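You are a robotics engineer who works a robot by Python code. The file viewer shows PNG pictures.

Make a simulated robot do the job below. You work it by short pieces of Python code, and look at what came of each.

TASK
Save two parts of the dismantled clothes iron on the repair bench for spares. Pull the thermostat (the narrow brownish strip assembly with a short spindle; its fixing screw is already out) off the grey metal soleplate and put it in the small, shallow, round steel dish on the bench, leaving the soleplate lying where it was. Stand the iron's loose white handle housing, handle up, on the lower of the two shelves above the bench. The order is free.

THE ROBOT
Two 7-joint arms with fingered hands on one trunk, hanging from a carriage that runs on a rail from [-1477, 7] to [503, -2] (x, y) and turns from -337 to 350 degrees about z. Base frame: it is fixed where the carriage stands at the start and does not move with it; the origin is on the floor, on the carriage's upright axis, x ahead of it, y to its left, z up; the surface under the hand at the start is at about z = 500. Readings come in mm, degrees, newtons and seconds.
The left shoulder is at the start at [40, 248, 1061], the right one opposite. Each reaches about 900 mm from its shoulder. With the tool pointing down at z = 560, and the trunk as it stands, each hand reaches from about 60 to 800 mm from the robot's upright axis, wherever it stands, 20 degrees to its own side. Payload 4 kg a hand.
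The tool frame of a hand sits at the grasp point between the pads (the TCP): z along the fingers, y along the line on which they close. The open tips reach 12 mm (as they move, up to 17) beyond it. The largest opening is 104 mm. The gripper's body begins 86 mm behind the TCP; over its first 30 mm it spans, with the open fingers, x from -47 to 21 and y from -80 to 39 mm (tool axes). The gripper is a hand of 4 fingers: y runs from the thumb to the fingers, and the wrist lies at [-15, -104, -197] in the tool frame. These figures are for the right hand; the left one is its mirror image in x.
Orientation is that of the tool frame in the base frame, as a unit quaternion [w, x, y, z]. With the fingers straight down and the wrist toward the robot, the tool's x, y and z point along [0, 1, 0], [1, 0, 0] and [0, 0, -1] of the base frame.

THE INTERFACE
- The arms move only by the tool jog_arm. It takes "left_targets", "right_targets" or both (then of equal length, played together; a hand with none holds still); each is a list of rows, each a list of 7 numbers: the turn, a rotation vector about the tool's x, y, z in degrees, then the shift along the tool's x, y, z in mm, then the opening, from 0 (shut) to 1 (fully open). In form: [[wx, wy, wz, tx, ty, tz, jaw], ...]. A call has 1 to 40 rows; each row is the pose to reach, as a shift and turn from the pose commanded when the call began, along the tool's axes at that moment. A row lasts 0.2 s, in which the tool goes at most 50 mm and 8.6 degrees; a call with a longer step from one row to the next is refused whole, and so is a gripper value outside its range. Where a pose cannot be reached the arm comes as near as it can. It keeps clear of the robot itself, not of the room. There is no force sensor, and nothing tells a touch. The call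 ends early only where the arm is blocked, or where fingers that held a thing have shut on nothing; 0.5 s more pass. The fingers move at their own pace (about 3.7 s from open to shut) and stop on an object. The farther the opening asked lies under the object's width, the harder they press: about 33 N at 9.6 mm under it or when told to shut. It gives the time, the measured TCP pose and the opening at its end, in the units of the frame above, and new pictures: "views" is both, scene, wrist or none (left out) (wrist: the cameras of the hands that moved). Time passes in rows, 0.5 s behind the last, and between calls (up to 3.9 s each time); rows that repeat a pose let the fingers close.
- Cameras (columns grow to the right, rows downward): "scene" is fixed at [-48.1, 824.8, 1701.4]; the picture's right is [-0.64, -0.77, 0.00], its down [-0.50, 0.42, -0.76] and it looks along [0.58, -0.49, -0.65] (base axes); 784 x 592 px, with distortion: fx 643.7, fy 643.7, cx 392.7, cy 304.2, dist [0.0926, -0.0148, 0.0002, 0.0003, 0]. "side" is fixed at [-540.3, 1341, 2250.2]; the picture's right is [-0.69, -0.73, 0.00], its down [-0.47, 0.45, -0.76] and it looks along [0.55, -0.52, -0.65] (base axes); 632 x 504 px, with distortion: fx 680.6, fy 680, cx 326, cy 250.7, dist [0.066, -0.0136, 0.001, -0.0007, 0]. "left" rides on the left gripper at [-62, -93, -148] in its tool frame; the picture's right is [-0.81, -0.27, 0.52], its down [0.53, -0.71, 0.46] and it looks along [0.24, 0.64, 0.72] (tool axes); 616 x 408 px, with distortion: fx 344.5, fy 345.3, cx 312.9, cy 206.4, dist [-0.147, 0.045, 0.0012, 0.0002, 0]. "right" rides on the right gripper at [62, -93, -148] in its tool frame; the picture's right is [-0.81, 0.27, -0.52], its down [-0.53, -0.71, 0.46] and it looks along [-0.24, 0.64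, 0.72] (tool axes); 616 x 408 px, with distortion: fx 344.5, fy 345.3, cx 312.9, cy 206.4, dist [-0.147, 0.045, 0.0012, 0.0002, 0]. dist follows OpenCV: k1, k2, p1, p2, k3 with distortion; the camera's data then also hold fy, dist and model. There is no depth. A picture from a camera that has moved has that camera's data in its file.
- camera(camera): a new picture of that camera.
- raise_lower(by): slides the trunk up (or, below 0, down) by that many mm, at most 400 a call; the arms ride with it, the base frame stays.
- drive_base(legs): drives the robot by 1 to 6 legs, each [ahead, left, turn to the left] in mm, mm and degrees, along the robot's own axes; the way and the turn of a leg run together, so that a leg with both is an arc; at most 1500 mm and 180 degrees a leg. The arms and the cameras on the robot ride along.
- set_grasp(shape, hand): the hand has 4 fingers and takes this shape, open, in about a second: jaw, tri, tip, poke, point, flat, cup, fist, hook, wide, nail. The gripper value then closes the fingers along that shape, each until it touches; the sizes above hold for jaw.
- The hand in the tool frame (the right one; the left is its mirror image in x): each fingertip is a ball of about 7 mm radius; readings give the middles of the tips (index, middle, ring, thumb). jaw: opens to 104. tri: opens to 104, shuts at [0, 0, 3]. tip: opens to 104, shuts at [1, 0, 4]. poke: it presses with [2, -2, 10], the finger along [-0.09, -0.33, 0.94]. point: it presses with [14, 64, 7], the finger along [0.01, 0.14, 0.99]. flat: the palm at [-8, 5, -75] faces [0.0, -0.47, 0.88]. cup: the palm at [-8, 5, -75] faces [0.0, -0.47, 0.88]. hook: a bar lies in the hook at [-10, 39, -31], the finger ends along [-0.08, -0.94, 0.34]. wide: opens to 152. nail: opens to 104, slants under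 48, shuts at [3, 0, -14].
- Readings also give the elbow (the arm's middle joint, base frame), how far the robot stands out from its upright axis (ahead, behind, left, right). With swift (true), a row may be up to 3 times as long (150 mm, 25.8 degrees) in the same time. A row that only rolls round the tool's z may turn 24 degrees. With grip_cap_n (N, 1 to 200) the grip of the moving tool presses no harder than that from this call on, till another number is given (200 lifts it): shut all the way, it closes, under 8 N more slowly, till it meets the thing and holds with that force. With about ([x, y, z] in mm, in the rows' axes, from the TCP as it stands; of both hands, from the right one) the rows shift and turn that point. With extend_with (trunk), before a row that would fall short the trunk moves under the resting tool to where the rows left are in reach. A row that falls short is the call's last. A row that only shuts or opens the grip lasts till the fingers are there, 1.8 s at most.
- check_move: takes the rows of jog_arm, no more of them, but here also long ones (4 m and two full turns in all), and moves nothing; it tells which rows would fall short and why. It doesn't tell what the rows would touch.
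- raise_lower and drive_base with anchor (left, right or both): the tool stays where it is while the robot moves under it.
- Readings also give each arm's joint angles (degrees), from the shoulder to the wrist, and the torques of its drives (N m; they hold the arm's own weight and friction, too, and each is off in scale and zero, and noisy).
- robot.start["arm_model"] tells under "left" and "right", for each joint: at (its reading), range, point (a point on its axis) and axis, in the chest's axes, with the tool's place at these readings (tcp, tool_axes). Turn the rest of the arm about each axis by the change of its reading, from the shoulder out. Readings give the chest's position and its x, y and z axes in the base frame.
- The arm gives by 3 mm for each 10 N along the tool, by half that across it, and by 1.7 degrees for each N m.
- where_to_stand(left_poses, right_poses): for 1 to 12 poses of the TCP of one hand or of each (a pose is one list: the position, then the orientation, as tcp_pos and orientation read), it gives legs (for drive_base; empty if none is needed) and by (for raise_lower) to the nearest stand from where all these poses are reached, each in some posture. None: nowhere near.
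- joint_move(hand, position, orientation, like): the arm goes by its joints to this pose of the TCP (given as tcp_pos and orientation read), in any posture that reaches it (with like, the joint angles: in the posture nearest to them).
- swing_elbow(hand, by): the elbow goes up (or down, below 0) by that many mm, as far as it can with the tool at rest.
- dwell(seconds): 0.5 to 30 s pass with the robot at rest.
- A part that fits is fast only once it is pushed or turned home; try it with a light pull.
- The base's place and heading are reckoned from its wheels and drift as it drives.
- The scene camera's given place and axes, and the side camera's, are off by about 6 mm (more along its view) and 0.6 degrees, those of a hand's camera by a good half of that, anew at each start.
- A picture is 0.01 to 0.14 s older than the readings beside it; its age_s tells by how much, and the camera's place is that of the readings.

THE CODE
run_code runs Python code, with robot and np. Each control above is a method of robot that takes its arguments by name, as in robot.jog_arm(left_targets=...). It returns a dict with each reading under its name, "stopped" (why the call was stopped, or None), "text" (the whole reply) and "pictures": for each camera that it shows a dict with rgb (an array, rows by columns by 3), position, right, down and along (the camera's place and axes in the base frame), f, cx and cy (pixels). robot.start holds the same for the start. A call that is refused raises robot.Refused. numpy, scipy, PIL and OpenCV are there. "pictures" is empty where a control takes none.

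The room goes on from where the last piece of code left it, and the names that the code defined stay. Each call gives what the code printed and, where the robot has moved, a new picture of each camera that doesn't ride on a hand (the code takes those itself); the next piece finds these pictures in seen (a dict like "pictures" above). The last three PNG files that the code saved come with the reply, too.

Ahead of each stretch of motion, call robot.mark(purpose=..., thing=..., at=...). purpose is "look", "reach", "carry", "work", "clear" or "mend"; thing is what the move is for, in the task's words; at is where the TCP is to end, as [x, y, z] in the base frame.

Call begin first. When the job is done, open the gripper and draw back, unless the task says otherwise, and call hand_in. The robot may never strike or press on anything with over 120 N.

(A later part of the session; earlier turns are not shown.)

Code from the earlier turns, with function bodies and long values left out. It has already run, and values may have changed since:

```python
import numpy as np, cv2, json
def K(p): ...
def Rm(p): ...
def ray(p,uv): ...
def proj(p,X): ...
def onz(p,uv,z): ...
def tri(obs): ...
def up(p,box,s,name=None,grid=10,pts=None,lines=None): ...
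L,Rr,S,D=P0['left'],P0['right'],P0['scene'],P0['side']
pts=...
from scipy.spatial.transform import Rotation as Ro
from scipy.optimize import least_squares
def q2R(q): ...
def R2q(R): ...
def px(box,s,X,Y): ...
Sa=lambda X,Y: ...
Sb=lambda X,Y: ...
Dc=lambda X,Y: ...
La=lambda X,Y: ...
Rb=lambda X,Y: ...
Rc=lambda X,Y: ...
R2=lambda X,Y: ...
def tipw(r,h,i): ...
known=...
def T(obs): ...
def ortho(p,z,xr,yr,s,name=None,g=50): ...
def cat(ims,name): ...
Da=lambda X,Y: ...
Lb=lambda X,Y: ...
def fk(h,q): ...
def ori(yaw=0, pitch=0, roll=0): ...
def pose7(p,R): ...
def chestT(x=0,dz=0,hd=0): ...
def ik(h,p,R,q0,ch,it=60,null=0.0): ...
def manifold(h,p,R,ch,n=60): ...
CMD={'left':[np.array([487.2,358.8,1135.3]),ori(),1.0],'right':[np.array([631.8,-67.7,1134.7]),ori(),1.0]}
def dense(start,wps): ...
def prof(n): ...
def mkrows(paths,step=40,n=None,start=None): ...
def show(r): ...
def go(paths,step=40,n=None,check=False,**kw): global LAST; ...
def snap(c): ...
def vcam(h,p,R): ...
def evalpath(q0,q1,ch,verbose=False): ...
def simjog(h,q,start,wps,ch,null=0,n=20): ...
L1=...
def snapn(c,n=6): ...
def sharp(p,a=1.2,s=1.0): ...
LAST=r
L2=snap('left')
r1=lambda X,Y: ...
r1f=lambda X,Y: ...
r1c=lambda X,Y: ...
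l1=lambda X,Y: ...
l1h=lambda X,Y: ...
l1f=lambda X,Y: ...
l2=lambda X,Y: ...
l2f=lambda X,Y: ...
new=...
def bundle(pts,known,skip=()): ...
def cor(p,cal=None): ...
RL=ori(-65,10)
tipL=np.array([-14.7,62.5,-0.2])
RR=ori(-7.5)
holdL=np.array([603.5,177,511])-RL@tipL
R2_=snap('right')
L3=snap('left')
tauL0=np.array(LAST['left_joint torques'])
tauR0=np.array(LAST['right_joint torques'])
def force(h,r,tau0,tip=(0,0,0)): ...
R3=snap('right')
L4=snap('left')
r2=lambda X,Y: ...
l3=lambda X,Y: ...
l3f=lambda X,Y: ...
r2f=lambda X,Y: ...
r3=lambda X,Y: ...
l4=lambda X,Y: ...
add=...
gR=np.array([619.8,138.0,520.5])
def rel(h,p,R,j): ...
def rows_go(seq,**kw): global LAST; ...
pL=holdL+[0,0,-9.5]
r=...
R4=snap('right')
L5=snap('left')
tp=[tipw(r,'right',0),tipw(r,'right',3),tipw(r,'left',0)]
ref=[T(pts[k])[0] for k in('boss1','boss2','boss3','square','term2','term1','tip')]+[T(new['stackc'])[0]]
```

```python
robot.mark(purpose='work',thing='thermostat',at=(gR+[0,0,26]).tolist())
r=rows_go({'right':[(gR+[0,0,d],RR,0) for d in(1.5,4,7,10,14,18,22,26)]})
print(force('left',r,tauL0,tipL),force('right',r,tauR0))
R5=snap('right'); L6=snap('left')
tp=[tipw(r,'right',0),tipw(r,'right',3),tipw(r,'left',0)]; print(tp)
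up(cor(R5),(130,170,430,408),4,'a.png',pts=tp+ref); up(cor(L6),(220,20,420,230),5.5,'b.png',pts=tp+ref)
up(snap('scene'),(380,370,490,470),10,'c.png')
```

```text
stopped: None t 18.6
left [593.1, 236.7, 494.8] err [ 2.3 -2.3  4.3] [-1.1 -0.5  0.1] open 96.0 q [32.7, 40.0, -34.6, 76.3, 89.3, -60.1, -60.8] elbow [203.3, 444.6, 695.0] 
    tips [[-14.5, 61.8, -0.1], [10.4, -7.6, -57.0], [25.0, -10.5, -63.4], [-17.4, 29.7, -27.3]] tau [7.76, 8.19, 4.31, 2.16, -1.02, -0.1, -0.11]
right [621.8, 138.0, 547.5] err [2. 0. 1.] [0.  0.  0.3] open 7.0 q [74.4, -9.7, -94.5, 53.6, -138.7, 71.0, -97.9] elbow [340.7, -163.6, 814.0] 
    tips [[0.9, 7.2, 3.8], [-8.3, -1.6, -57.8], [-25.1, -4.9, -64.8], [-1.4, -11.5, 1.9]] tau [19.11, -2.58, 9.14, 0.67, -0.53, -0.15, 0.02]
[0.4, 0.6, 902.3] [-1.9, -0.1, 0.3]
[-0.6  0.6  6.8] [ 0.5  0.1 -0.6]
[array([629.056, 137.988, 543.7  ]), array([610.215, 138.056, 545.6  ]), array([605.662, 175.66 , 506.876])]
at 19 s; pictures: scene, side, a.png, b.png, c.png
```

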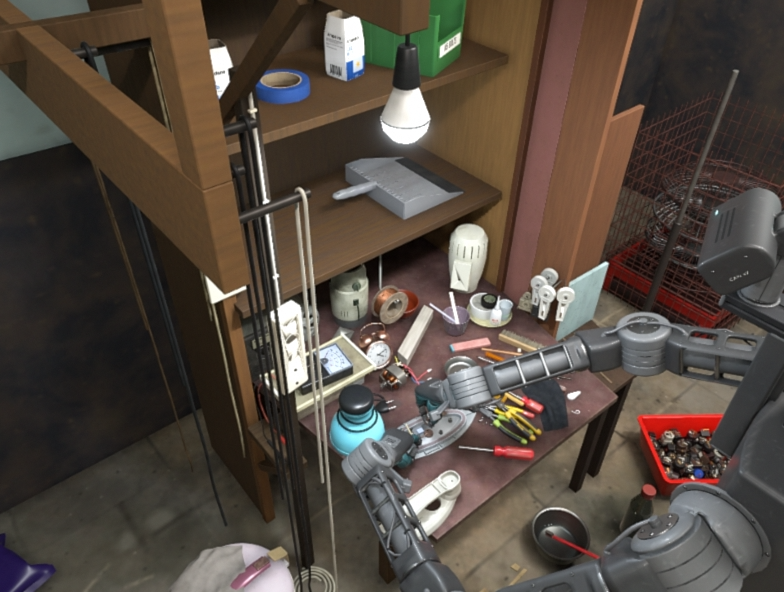

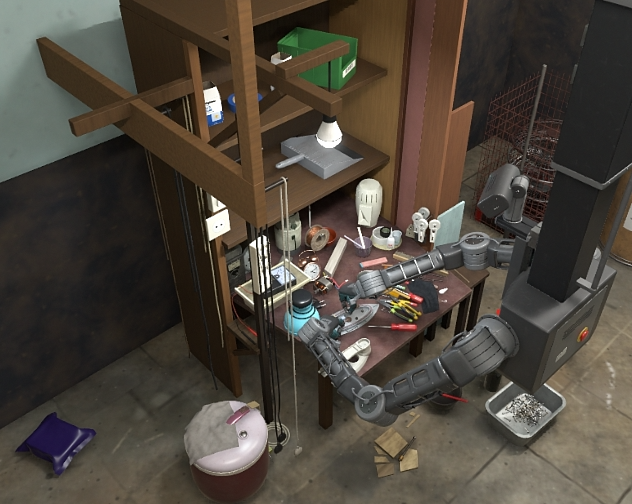

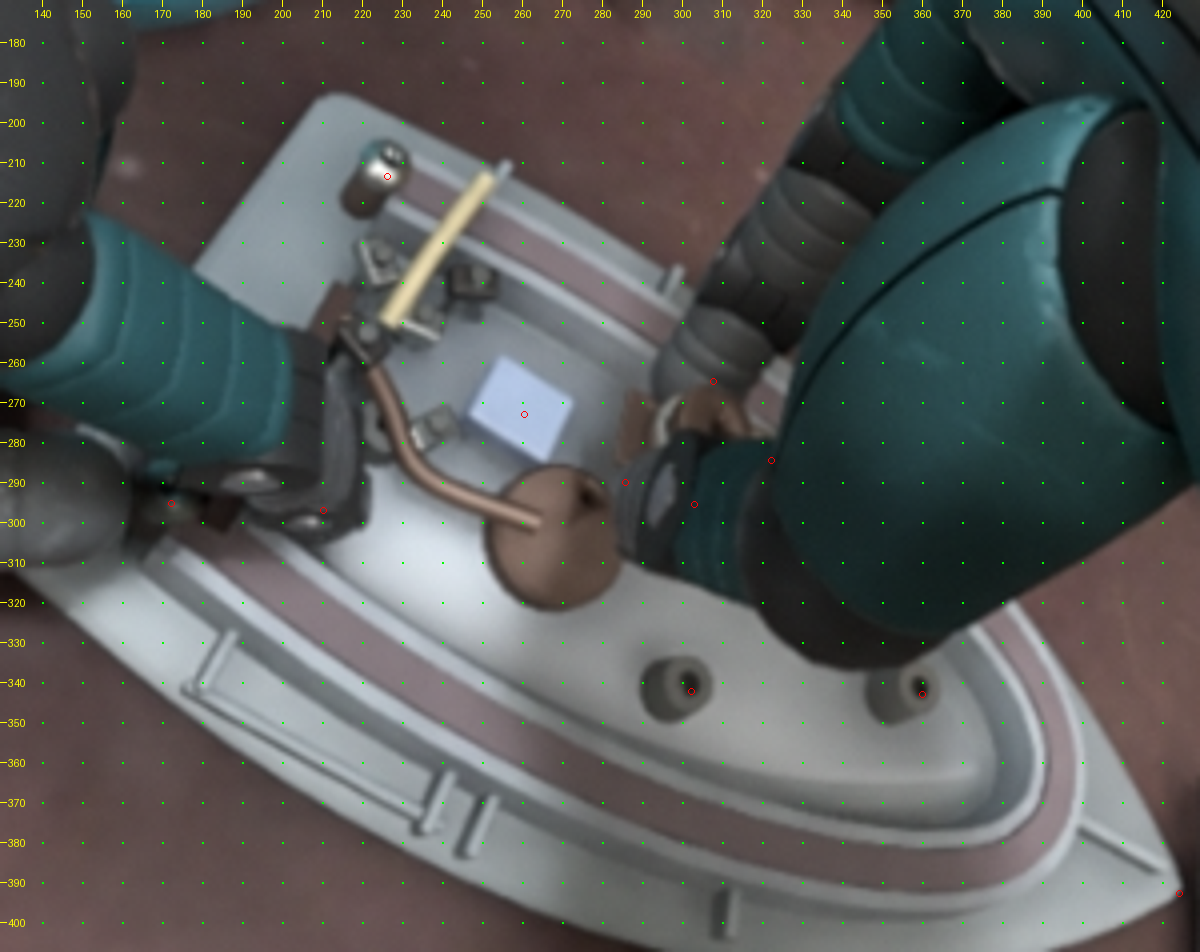

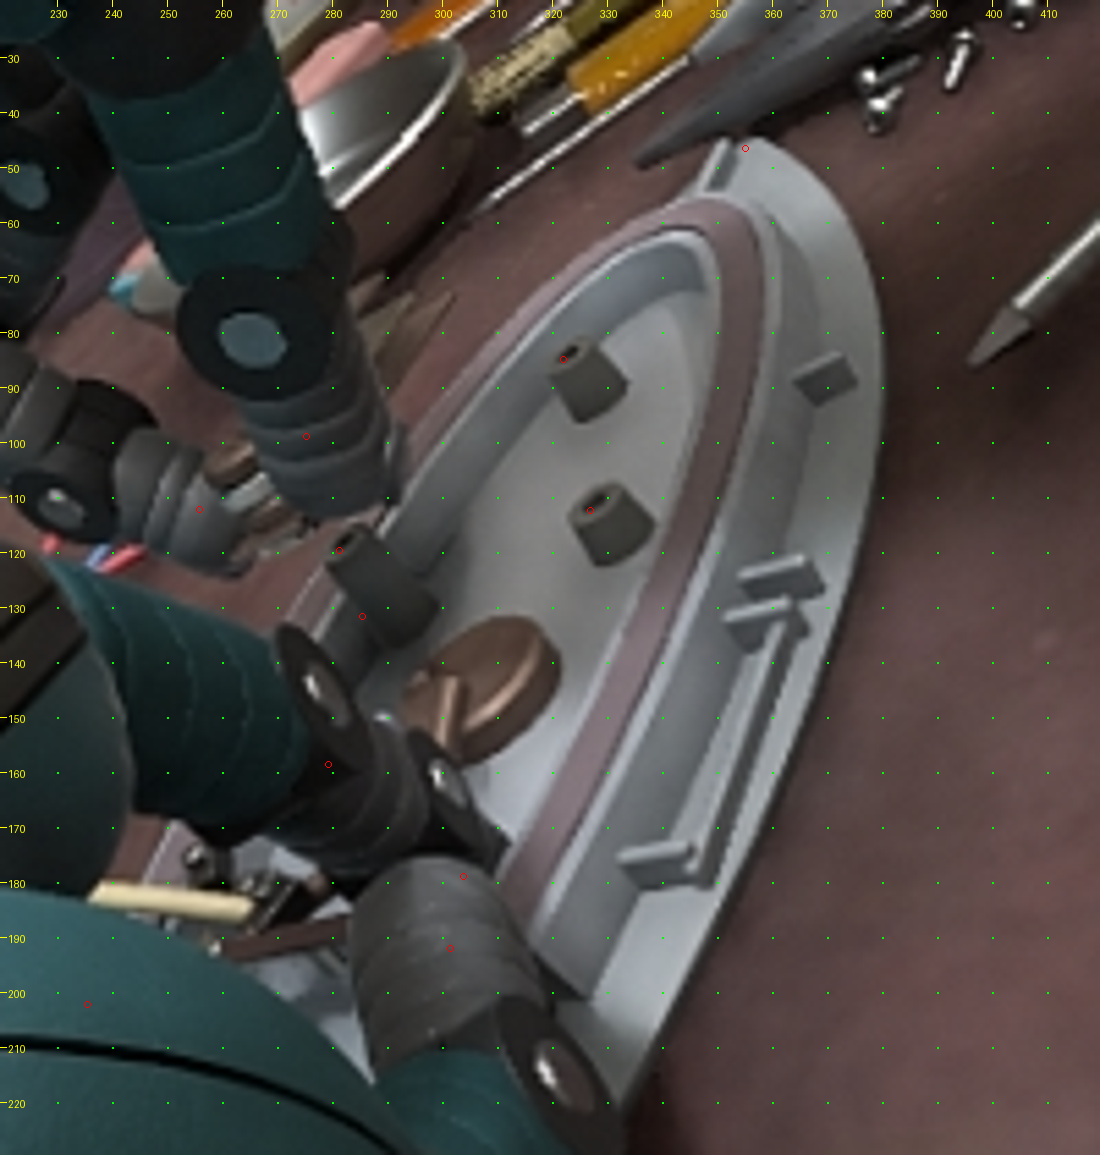

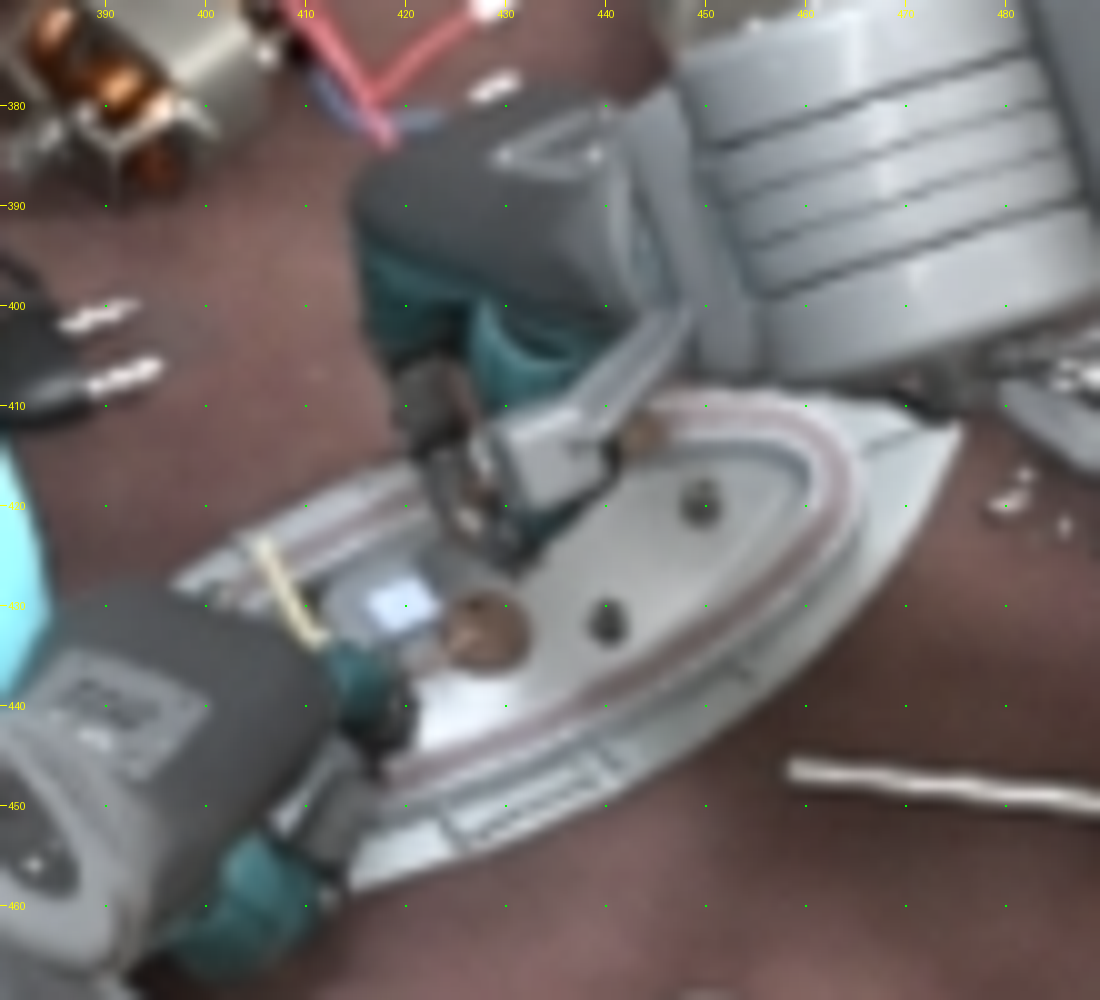

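```python
S1=snap('scene')
print('end near',T([(L6,(302.3,73)),(S1,(447,414))]))
o,d=ray(cor(L6),(302.3,73)); c=np.array([619.8,138,544.6])
for y in(78,80,82,84): X=o+d*(y-o[1])/d[1]; print(X,np.linalg.norm(X-c))
def circ(c,r,n=60): t=np.linspace(0,2*np.pi,n); return np.array(c)+np.stack([r*np.cos(t),r*np.sin(t),0*t],1)
obs=[(Rr,Rc(*p)[1]) for p in[(184,378),(298,264),(412,375),(300,489),(218,457),(380,296)]]+[(L,La(*p)[1]) for p in[(1197,610),(1277,550),(1280,676),(1218,657)]]
obs+=[(L1,l1f(*p)[1]) for p in[(932,150),(890,122),(905,188),(870,201)]]+[(L2,l2f(*p)[1]) for p in[(696,150),(730,177),(808,110)]]+[(L6,px((220,20),5.5,*p)) for p in[(462,60),(340,208),(420,135),(400,46)]]
def fr(x): return [np.linalg.norm(onz(cor(p),uv,x[2])[:2]-x[:2])-x[3] for p,uv in obs]
s=least_squares(fr,[700,-51,520,44]); print(s.x,np.round(s.fun,1)); DISH=s.x
ln=[circ(DISH[:3],DISH[3]),circ([*DISH[:2],501],32)]
cat([up(cor(Rr),(125,300,195,370),8,lines=ln),up(cor(L1),(405,45,475,115),8,lines=ln),up(cor(L),(556,150,616,210),9,lines=ln)],'a.png')
```

```text
end near (array([612.8,  83.4, 531.6]), [[0.4, -0.1], [-0.1, -0.1]])
[616.008  78.    529.65 ] 61.95076223686889
[614.935  80.    530.396] 59.91175330013788
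[613.863  82.    531.142] 57.89950368742818
[612.791  84.    531.889] 55.91690239087682
[702.121 -52.835 521.362  45.653] [-1.1 -0.1  0.2 -1.2 -2.3  0.  -1.5 -0.5 -0.6  0.6 -1.4 -0.6 -0.7 -0.  -0.7  2.7 -1.4 -0.   1.1  3.   4.7]
at 19 s; pictures: a.png
```

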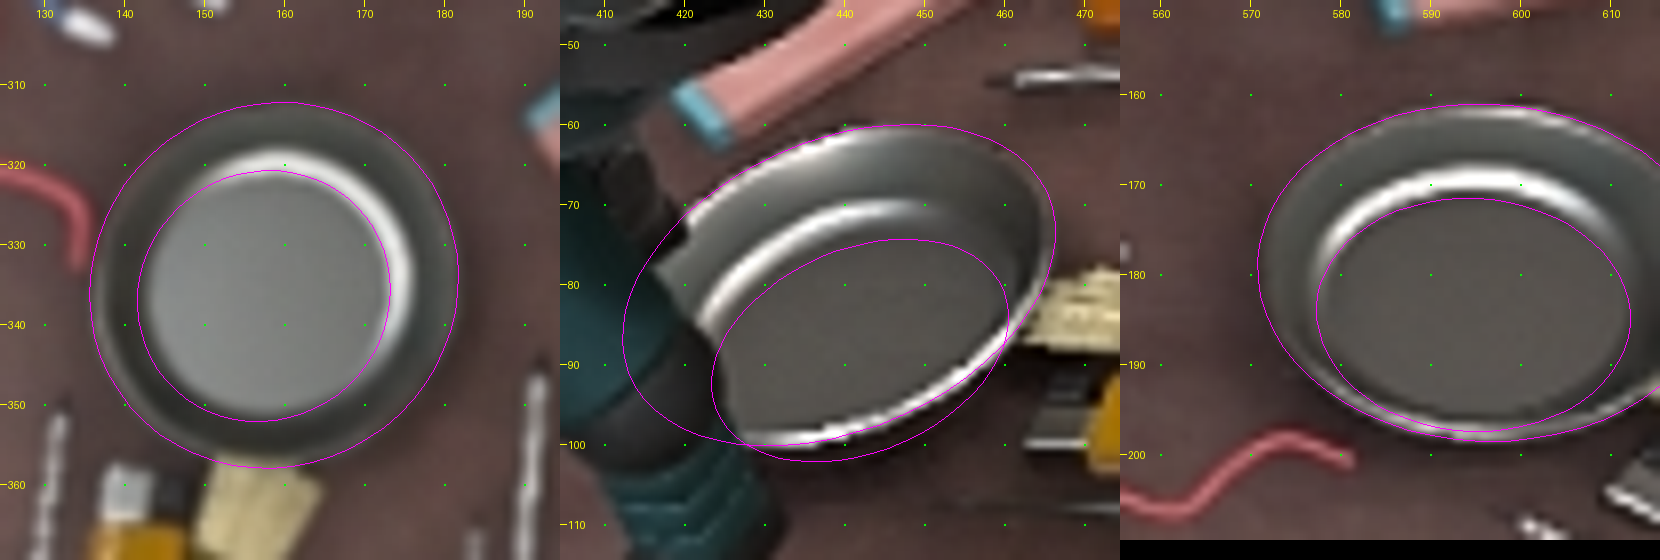

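```python
RD=ori(-7.5,0,-3); pD=np.array([703,-30.5,514.5])
paths={'right':[(np.array([635,110,566.]),RR,0),(np.array([692,-10,562.]),RD,0),(pD+[0,0,26],RD,0)],
       'left':[(holdL+[-4,2,35],RL,1),(np.array([550,250,592.]),ori(-42,6),1),(np.array([474,272,604.]),ori(0),1)]}
t=go(paths,step=32,check=True)
if 'every row' in t:
    robot.mark(purpose='carry',thing='thermostat',at=pD.tolist())
    r=go(paths,step=32)
    R6=snap('right'); L7=snap('left'); S2=snap('scene')
    up(cor(R6),(150,150,450,408),4,'a.png',lines=ln); up(L7,(0,0,616,408),2,'b.png',grid=0); up(cor(S2),(415,325,505,405),11,'c.png',lines=ln)
```

```text
20 every row is in reach
left fingertips at the last pose, as now bent (base frame): [[536.0, 258.0, 604.0], [467.0, 282.0, 661.0], [464.0, 297.0, 667.0], [504.0, 254.0, 631.0]]
right fingertips at the last pose, as now bent (base frame): [[711.0, -31.0, 537.0], [701.0, -36.0, 599.0], [696.0, -52.0, 607.0], [692.0, -30.0, 538.0]]
stopped: None t 22.9
left [474.5, 273.2, 603.6] err [ 0.5  1.2 -0.4] [-0.1  0.1  0. ] open 0.0 q [17.8, 62.1, -28.4, 129.1, 36.8, -75.2, 49.0] elbow [119.2, 524.0, 752.6] 
    tips [[-14.5, 61.8, -0.1], [10.4, -7.6, -57.0], [25.0, -10.5, -63.4], [-17.4, 29.7, -27.3]] tau [6.5, 9.92, 7.79, 2.83, -0.58, 0.83, -0.03]
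right [704.2, -31.2, 539.6] err [ 1.2 -0.7 -0.9] [ 0.1 -0.1 -0. ] open 7.2 q [76.3, 8.2, -95.0, 56.6, -134.6, 62.2, -110.2] elbow [356.7, -263.0, 823.7] 
    tips [[0.9, 7.2, 3.8], [-9.1, -2.3, -58.6], [-25.1, -4.4, -65.9], [1.1, -12.5, 2.1]] tau [20.74, -1.04, 10.15, 0.51, -0.55, -0.2, 0.07]
[0.4, -0.8, 899.7] [-1.9, -0.1, 0.3]
at 23 s; pictures: scene, side, a.png, b.png, c.png
```

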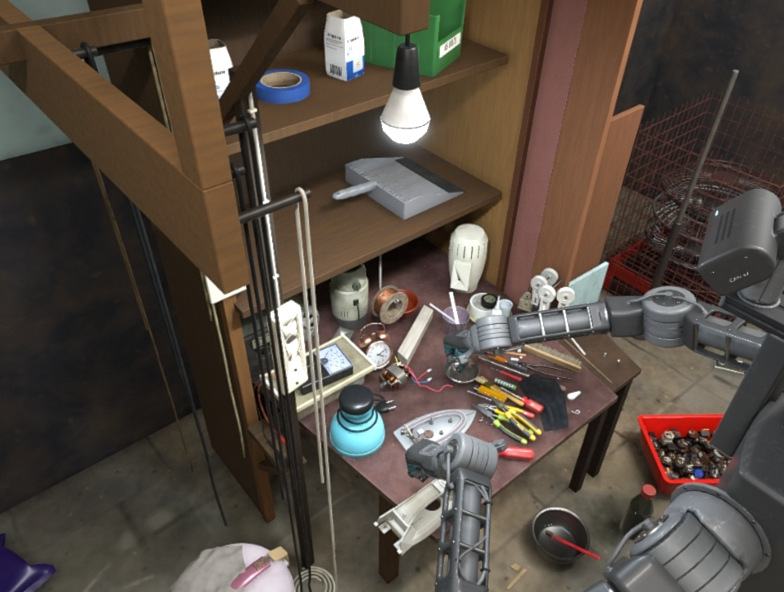

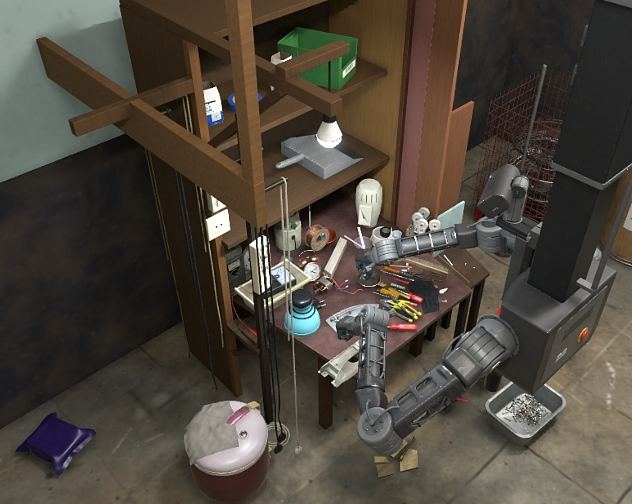

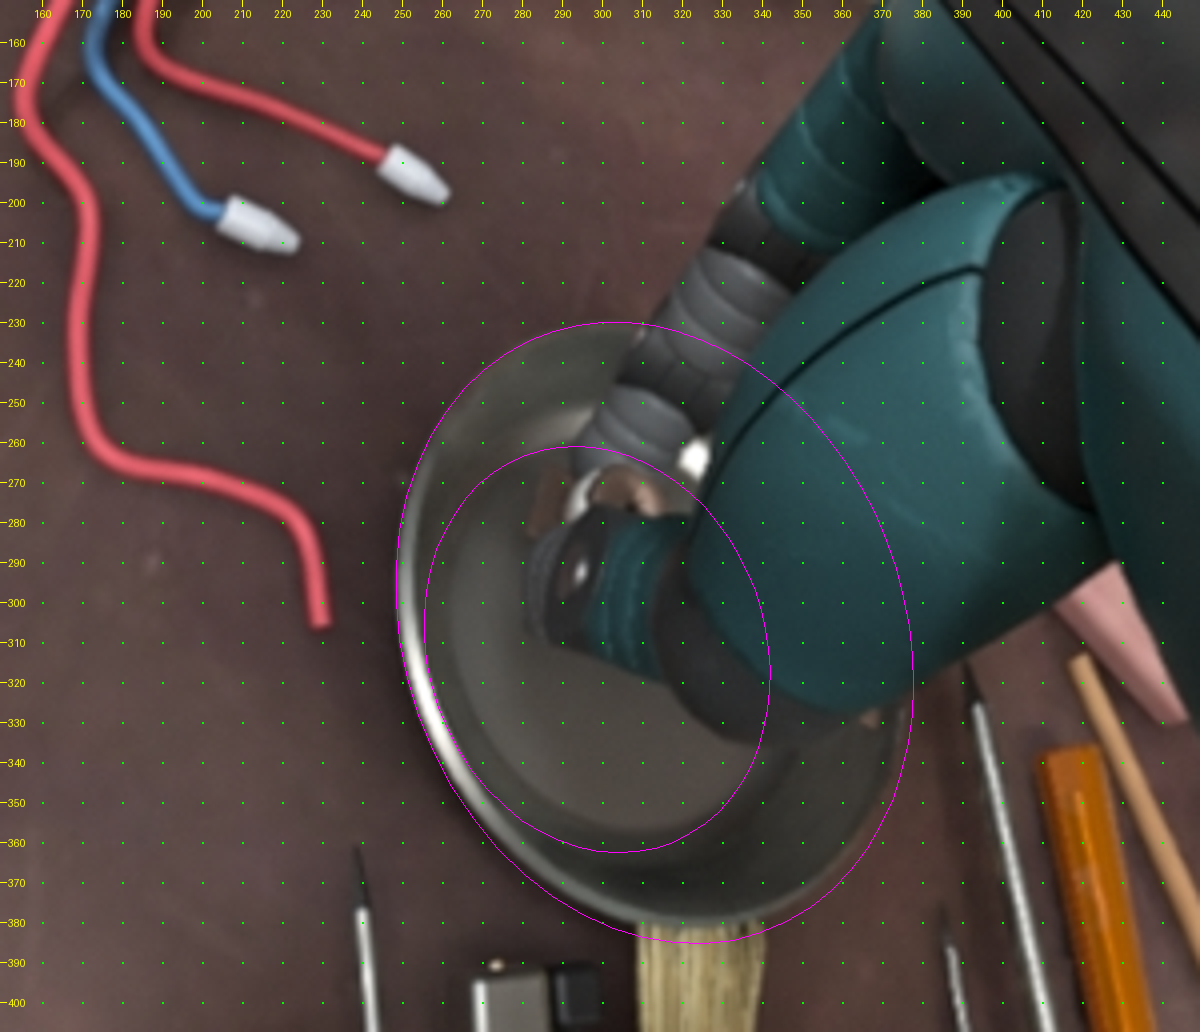

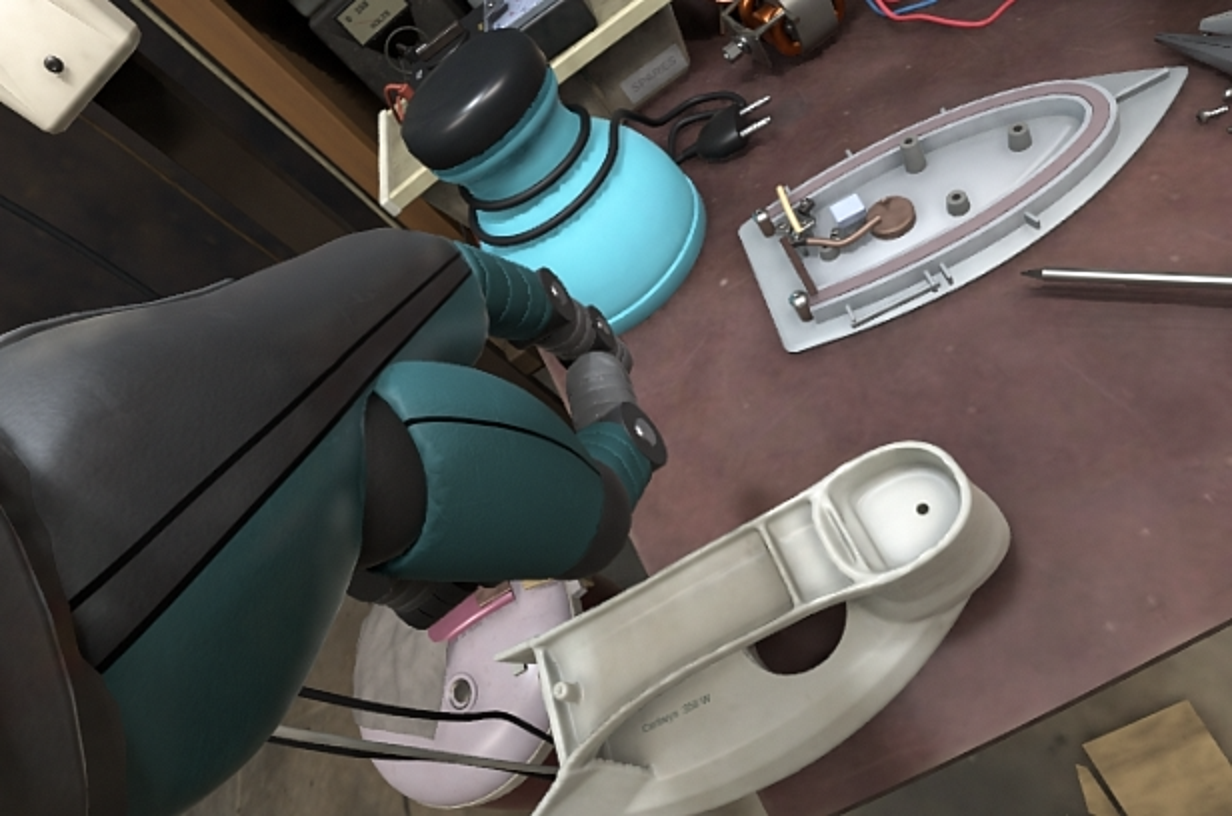

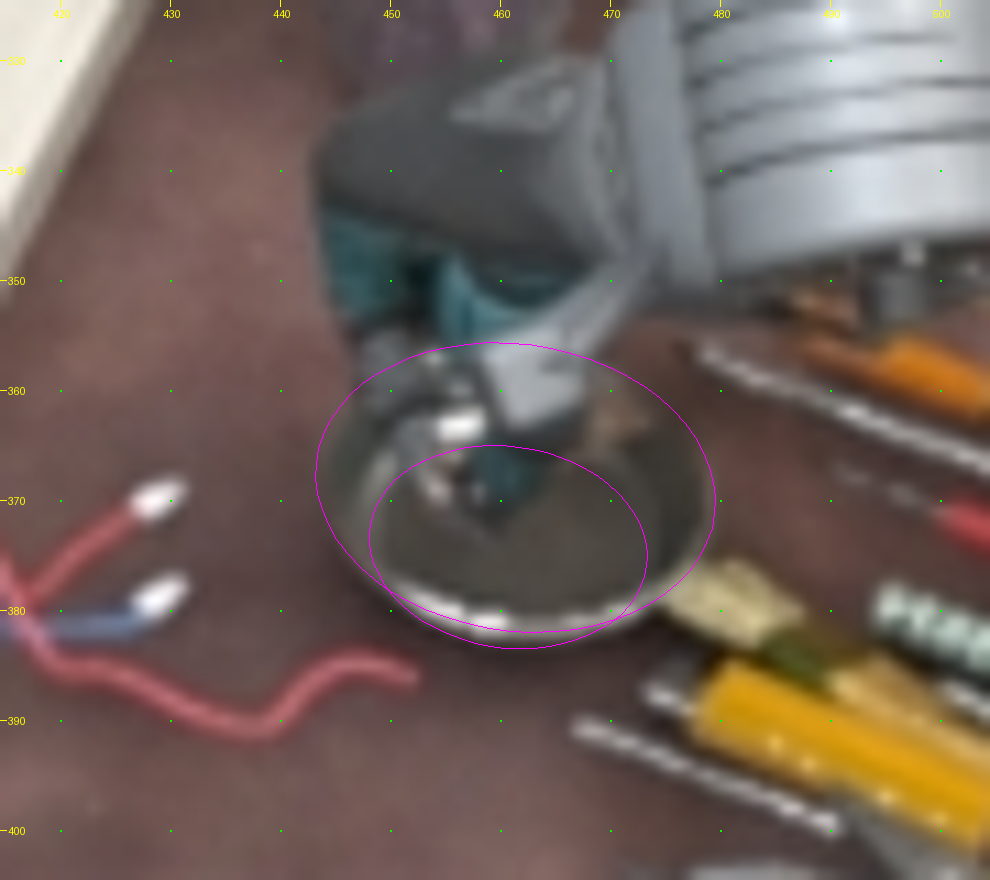

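```python
pD=np.array([703,-30.0,515])
robot.mark(purpose='carry',thing='thermostat',at=pD.tolist())
tauR1=np.array(LAST['right_joint torques'])
r=rows_go({'right':[(pD+[0,0,d],RD,0) for d in(21,13,6,2,0)]+[(pD,RD,.18),(pD,RD,.18)]})
print(force('right',r,tauR1))
R7=snap('right'); S3=snap('scene')
up(cor(R7),(180,150,480,408),4,'a.png',lines=ln[:1]); up(cor(S3),(415,325,505,405),11,'b.png')
up(cor(L7),(240,210,515,408),5,'c.png')
print(onz(cor(D),(502,249),0))
```

```text
stopped: None t 25.2
left [474.5, 272.7, 604.8] err [0.5 0.7 0.8] [-0.1  0.1 -0.2] open 0.0 q [17.8, 62.0, -28.4, 129.1, 36.8, -75.2, 48.9] elbow [114.6, 528.6, 751.4] 
    tips [[-14.5, 61.8, -0.1], [10.4, -7.6, -57.0], [25.0, -10.5, -63.4], [-17.4, 29.7, -27.3]] tau [6.58, 9.84, 7.79, 2.78, -0.7, 0.83, 0.0]
right [705.8, -30.4, 518.4] err [ 2.8 -0.4  3.4] [-0.1 -0.2  0.1] open 19.8 q [74.6, 6.4, -95.8, 53.0, -135.2, 60.0, -110.4] elbow [349.9, -252.6, 811.7] 
    tips [[1.3, 11.0, 2.8], [-9.1, -2.3, -58.6], [-25.1, -4.4, -65.9], [-0.1, -17.2, 1.7]] tau [16.94, -0.54, 7.0, 0.45, 0.16, 0.07, -0.02]
[0.5, 0.7, 901.3] [-1.9, -0.1, 0.3]
[1.2 0.8 5.8]
[  758.369 -1120.66      0.   ]
at 25 s; pictures: scene, side, a.png, b.png, c.png
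```

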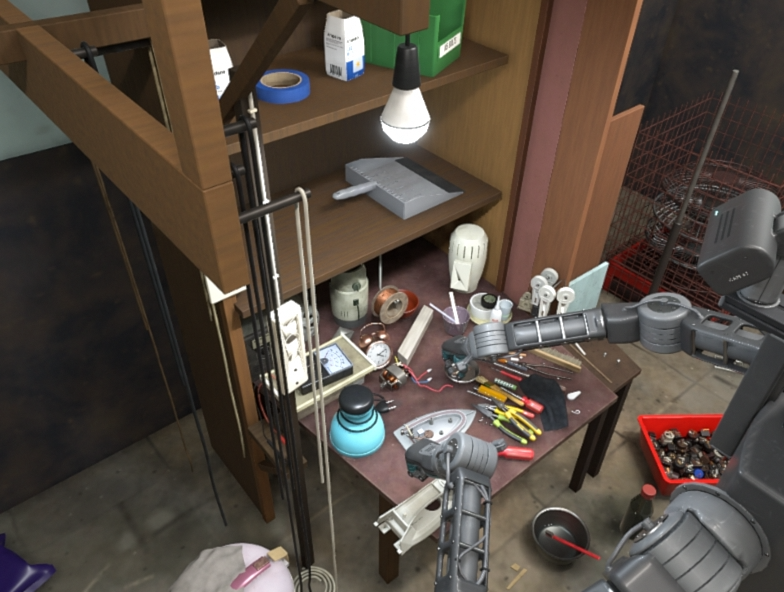

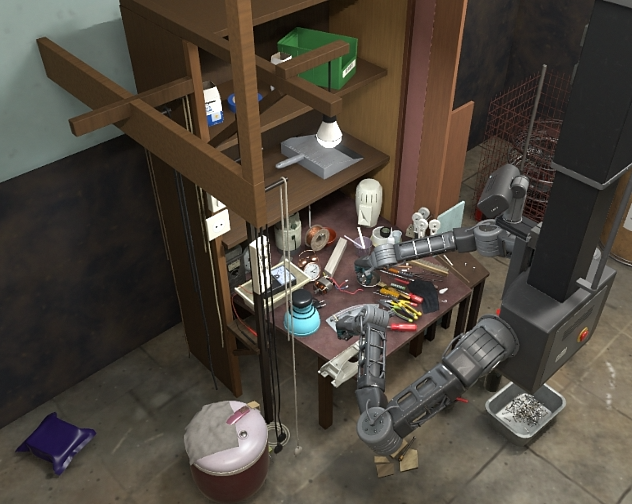

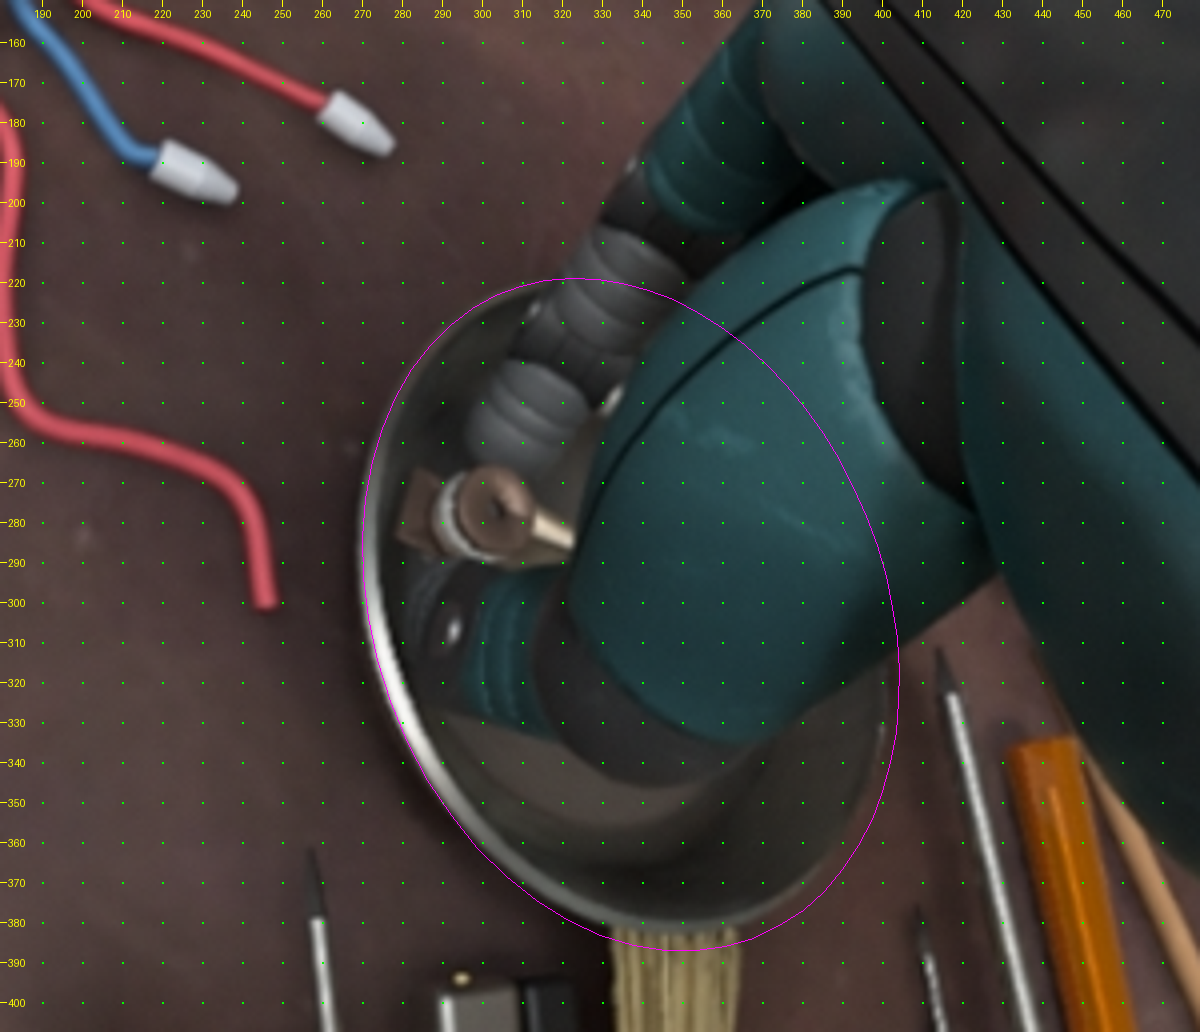

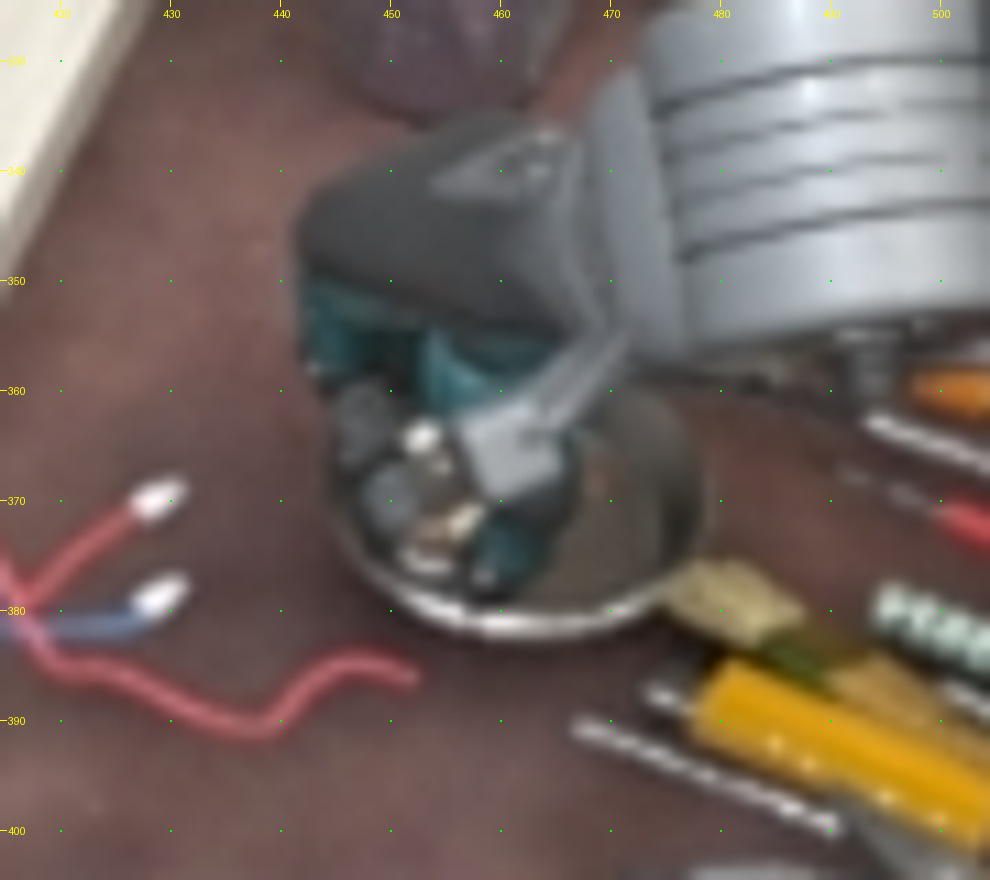

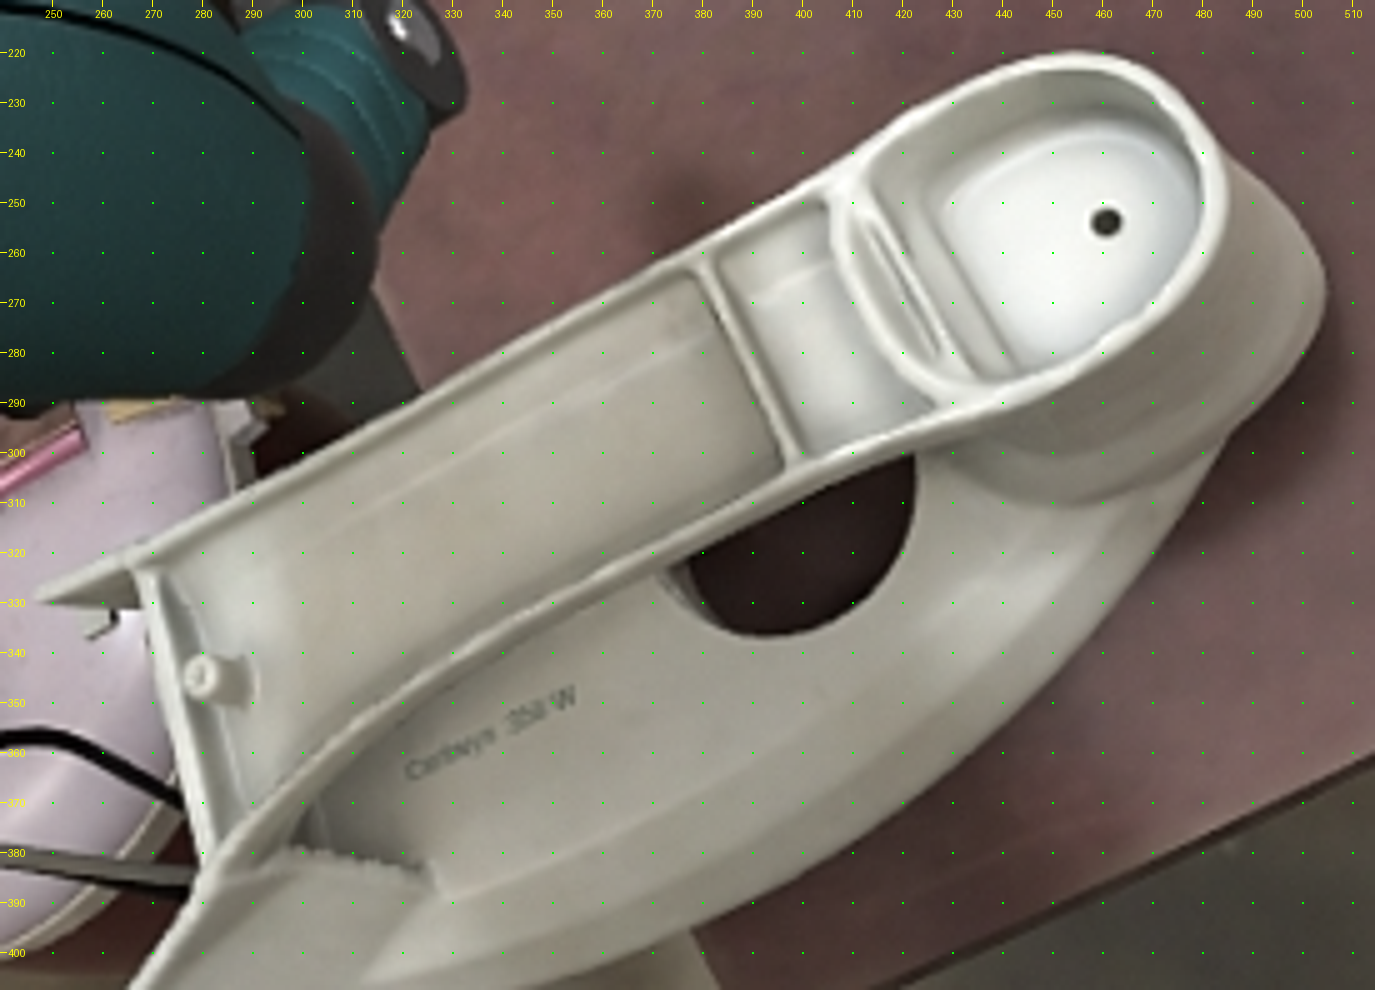

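```python
park=np.array([480,-185,650.])
paths={'right':[(pD+[1,0,22],RD,.18),(pD+[0,-1,55],RD,.18),(np.array([620,-95,632.]),ori(-3),.18),(park,ori(0),.18)]}
t=go(paths,check=True)
if 'every row' in t:
    robot.mark(purpose='clear',thing='thermostat',at=park.tolist())
    r=go(paths)
S4=snap('scene'); R8=snap('right')
up(S4,(385,335,505,465),8,'a.png'); up(R8,(0,0,616,408),2,'b.png',grid=0)
l7=lambda X,Y:(L7,px((240,210),5,X,Y))
for k,v in {'hole':l7(1106,221),'hpin':l7(200,676),'hstepfar':l7(700,256),'hstepnear':l7(800,473),'hcrossfar':l7(143,558),'hcrossnear':l7(213,868)}.items():
    print(k,*T([o for o in pts[k] if o[0] is not L3]+[v]))
print('rear far top',T([l7(37,597),l1h(63,793),(S,(378.5,517))]))
print('text',T([l7(573,697),l1h(556,700)]),T([l7(411,769),l1h(447,812)]))
print('wall foot',T([l7(430,872),l1h(497,888),(S,(415.5,530))]))
cat([ortho(L7,553,(420,530),(170,390),3.6,g=10),ortho(L2,553,(420,530),(170,390),3.6,g=10)],'c.png')
```

```text
14 every row is in reach
right fingertips at the last pose, as now bent (base frame): [[493.0, -184.0, 647.0], [479.0, -194.0, 709.0], [477.0, -210.0, 716.0], [464.0, -185.0, 648.0]]
stopped: None t 28.5
left [475.1, 271.7, 605.1] err [ 1.1 -0.3  1.1] [-0.1  0.1 -0.2] open 0.0 q [17.8, 62.0, -28.5, 129.0, 36.7, -75.2, 48.9] elbow [114.6, 528.6, 751.4] 
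    tips [[-14.5, 61.8, -0.1], [10.4, -7.6, -57.0], [25.0, -10.5, -63.4], [-17.4, 29.7, -27.3]] tau [7.01, 9.09, 7.77, 2.85, -0.72, 0.76, -0.01]
right [480.1, -186.9, 650.6] err [ 0.1 -1.9  0.6] [-0.2 -0.2  0. ] open 20.3 q [81.4, 61.1, -90.5, 129.9, -134.1, 74.8, -105.1] elbow [221.1, -517.5, 873.6] 
    tips [[0.7, 16.4, 4.4], [-9.1, -4.7, -48.5], [-25.5, -7.0, -56.1], [-0.2, -17.8, 3.0]] tau [13.09, 0.61, 11.08, 0.31, -0.47, -0.17, 0.05]
[-0.5, -0.5, 900.6] [-1.9, -0.1, 0.3]
hole [473.4 203.5 538.4] [[0.3, 0.2], [0.1, 0.4], [0.0, 0.0], [0.4, -0.4], [0.1, -0.3], [-2.0, -1.4]]
hpin [474.3 335.  546.4] [[-0.7, -0.1], [0.2, -0.1], [0.0, -0.2], [0.6, 0.8], [0.7, -0.7]]
hstepfar [489.9 247.3 553.8] [[0.0, 0.1], [0.4, 0.8], [0.1, -0.7], [0.2, 0.1], [-1.5, -2.1]]
hstepnear [459.2 248.  551. ] [[-0.2, -0.4], [0.1, -0.3], [0.9, 0.8], [-0.1, 0.6], [-0.3, -1.0]]
hcrossfar [496.8 343.2 542.8] [[0.0, -0.5], [0.8, 0.5], [-0.2, -0.0], [-0.3, 0.2], [-0.6, -0.5]]
hcrossnear [451.7 343.4 541.7] [[0.1, 1.1], [-0.3, 0.1], [0.1, -0.1], [0.1, -1.1], [0.3, -1.0]]
rear far top (array([507.2, 371.9, 531.5]), [[-0.8, -1.6], [0.1, -0.1], [0.3, 0.6]])
text (array([461.1, 298.9, 511.1]), [[-0.5, -1.2], [0.6, 0.5]]) (array([461.3, 325.6, 513. ]), [[-0.3, -0.7], [0.3, 0.3]])
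wall foot (array([446.3, 326.5, 516.1]), [[-1.2, -0.7], [0.2, -0.5], [0.3, 0.4]])
at 28 s; pictures: scene, side, a.png, b.png, c.png
```

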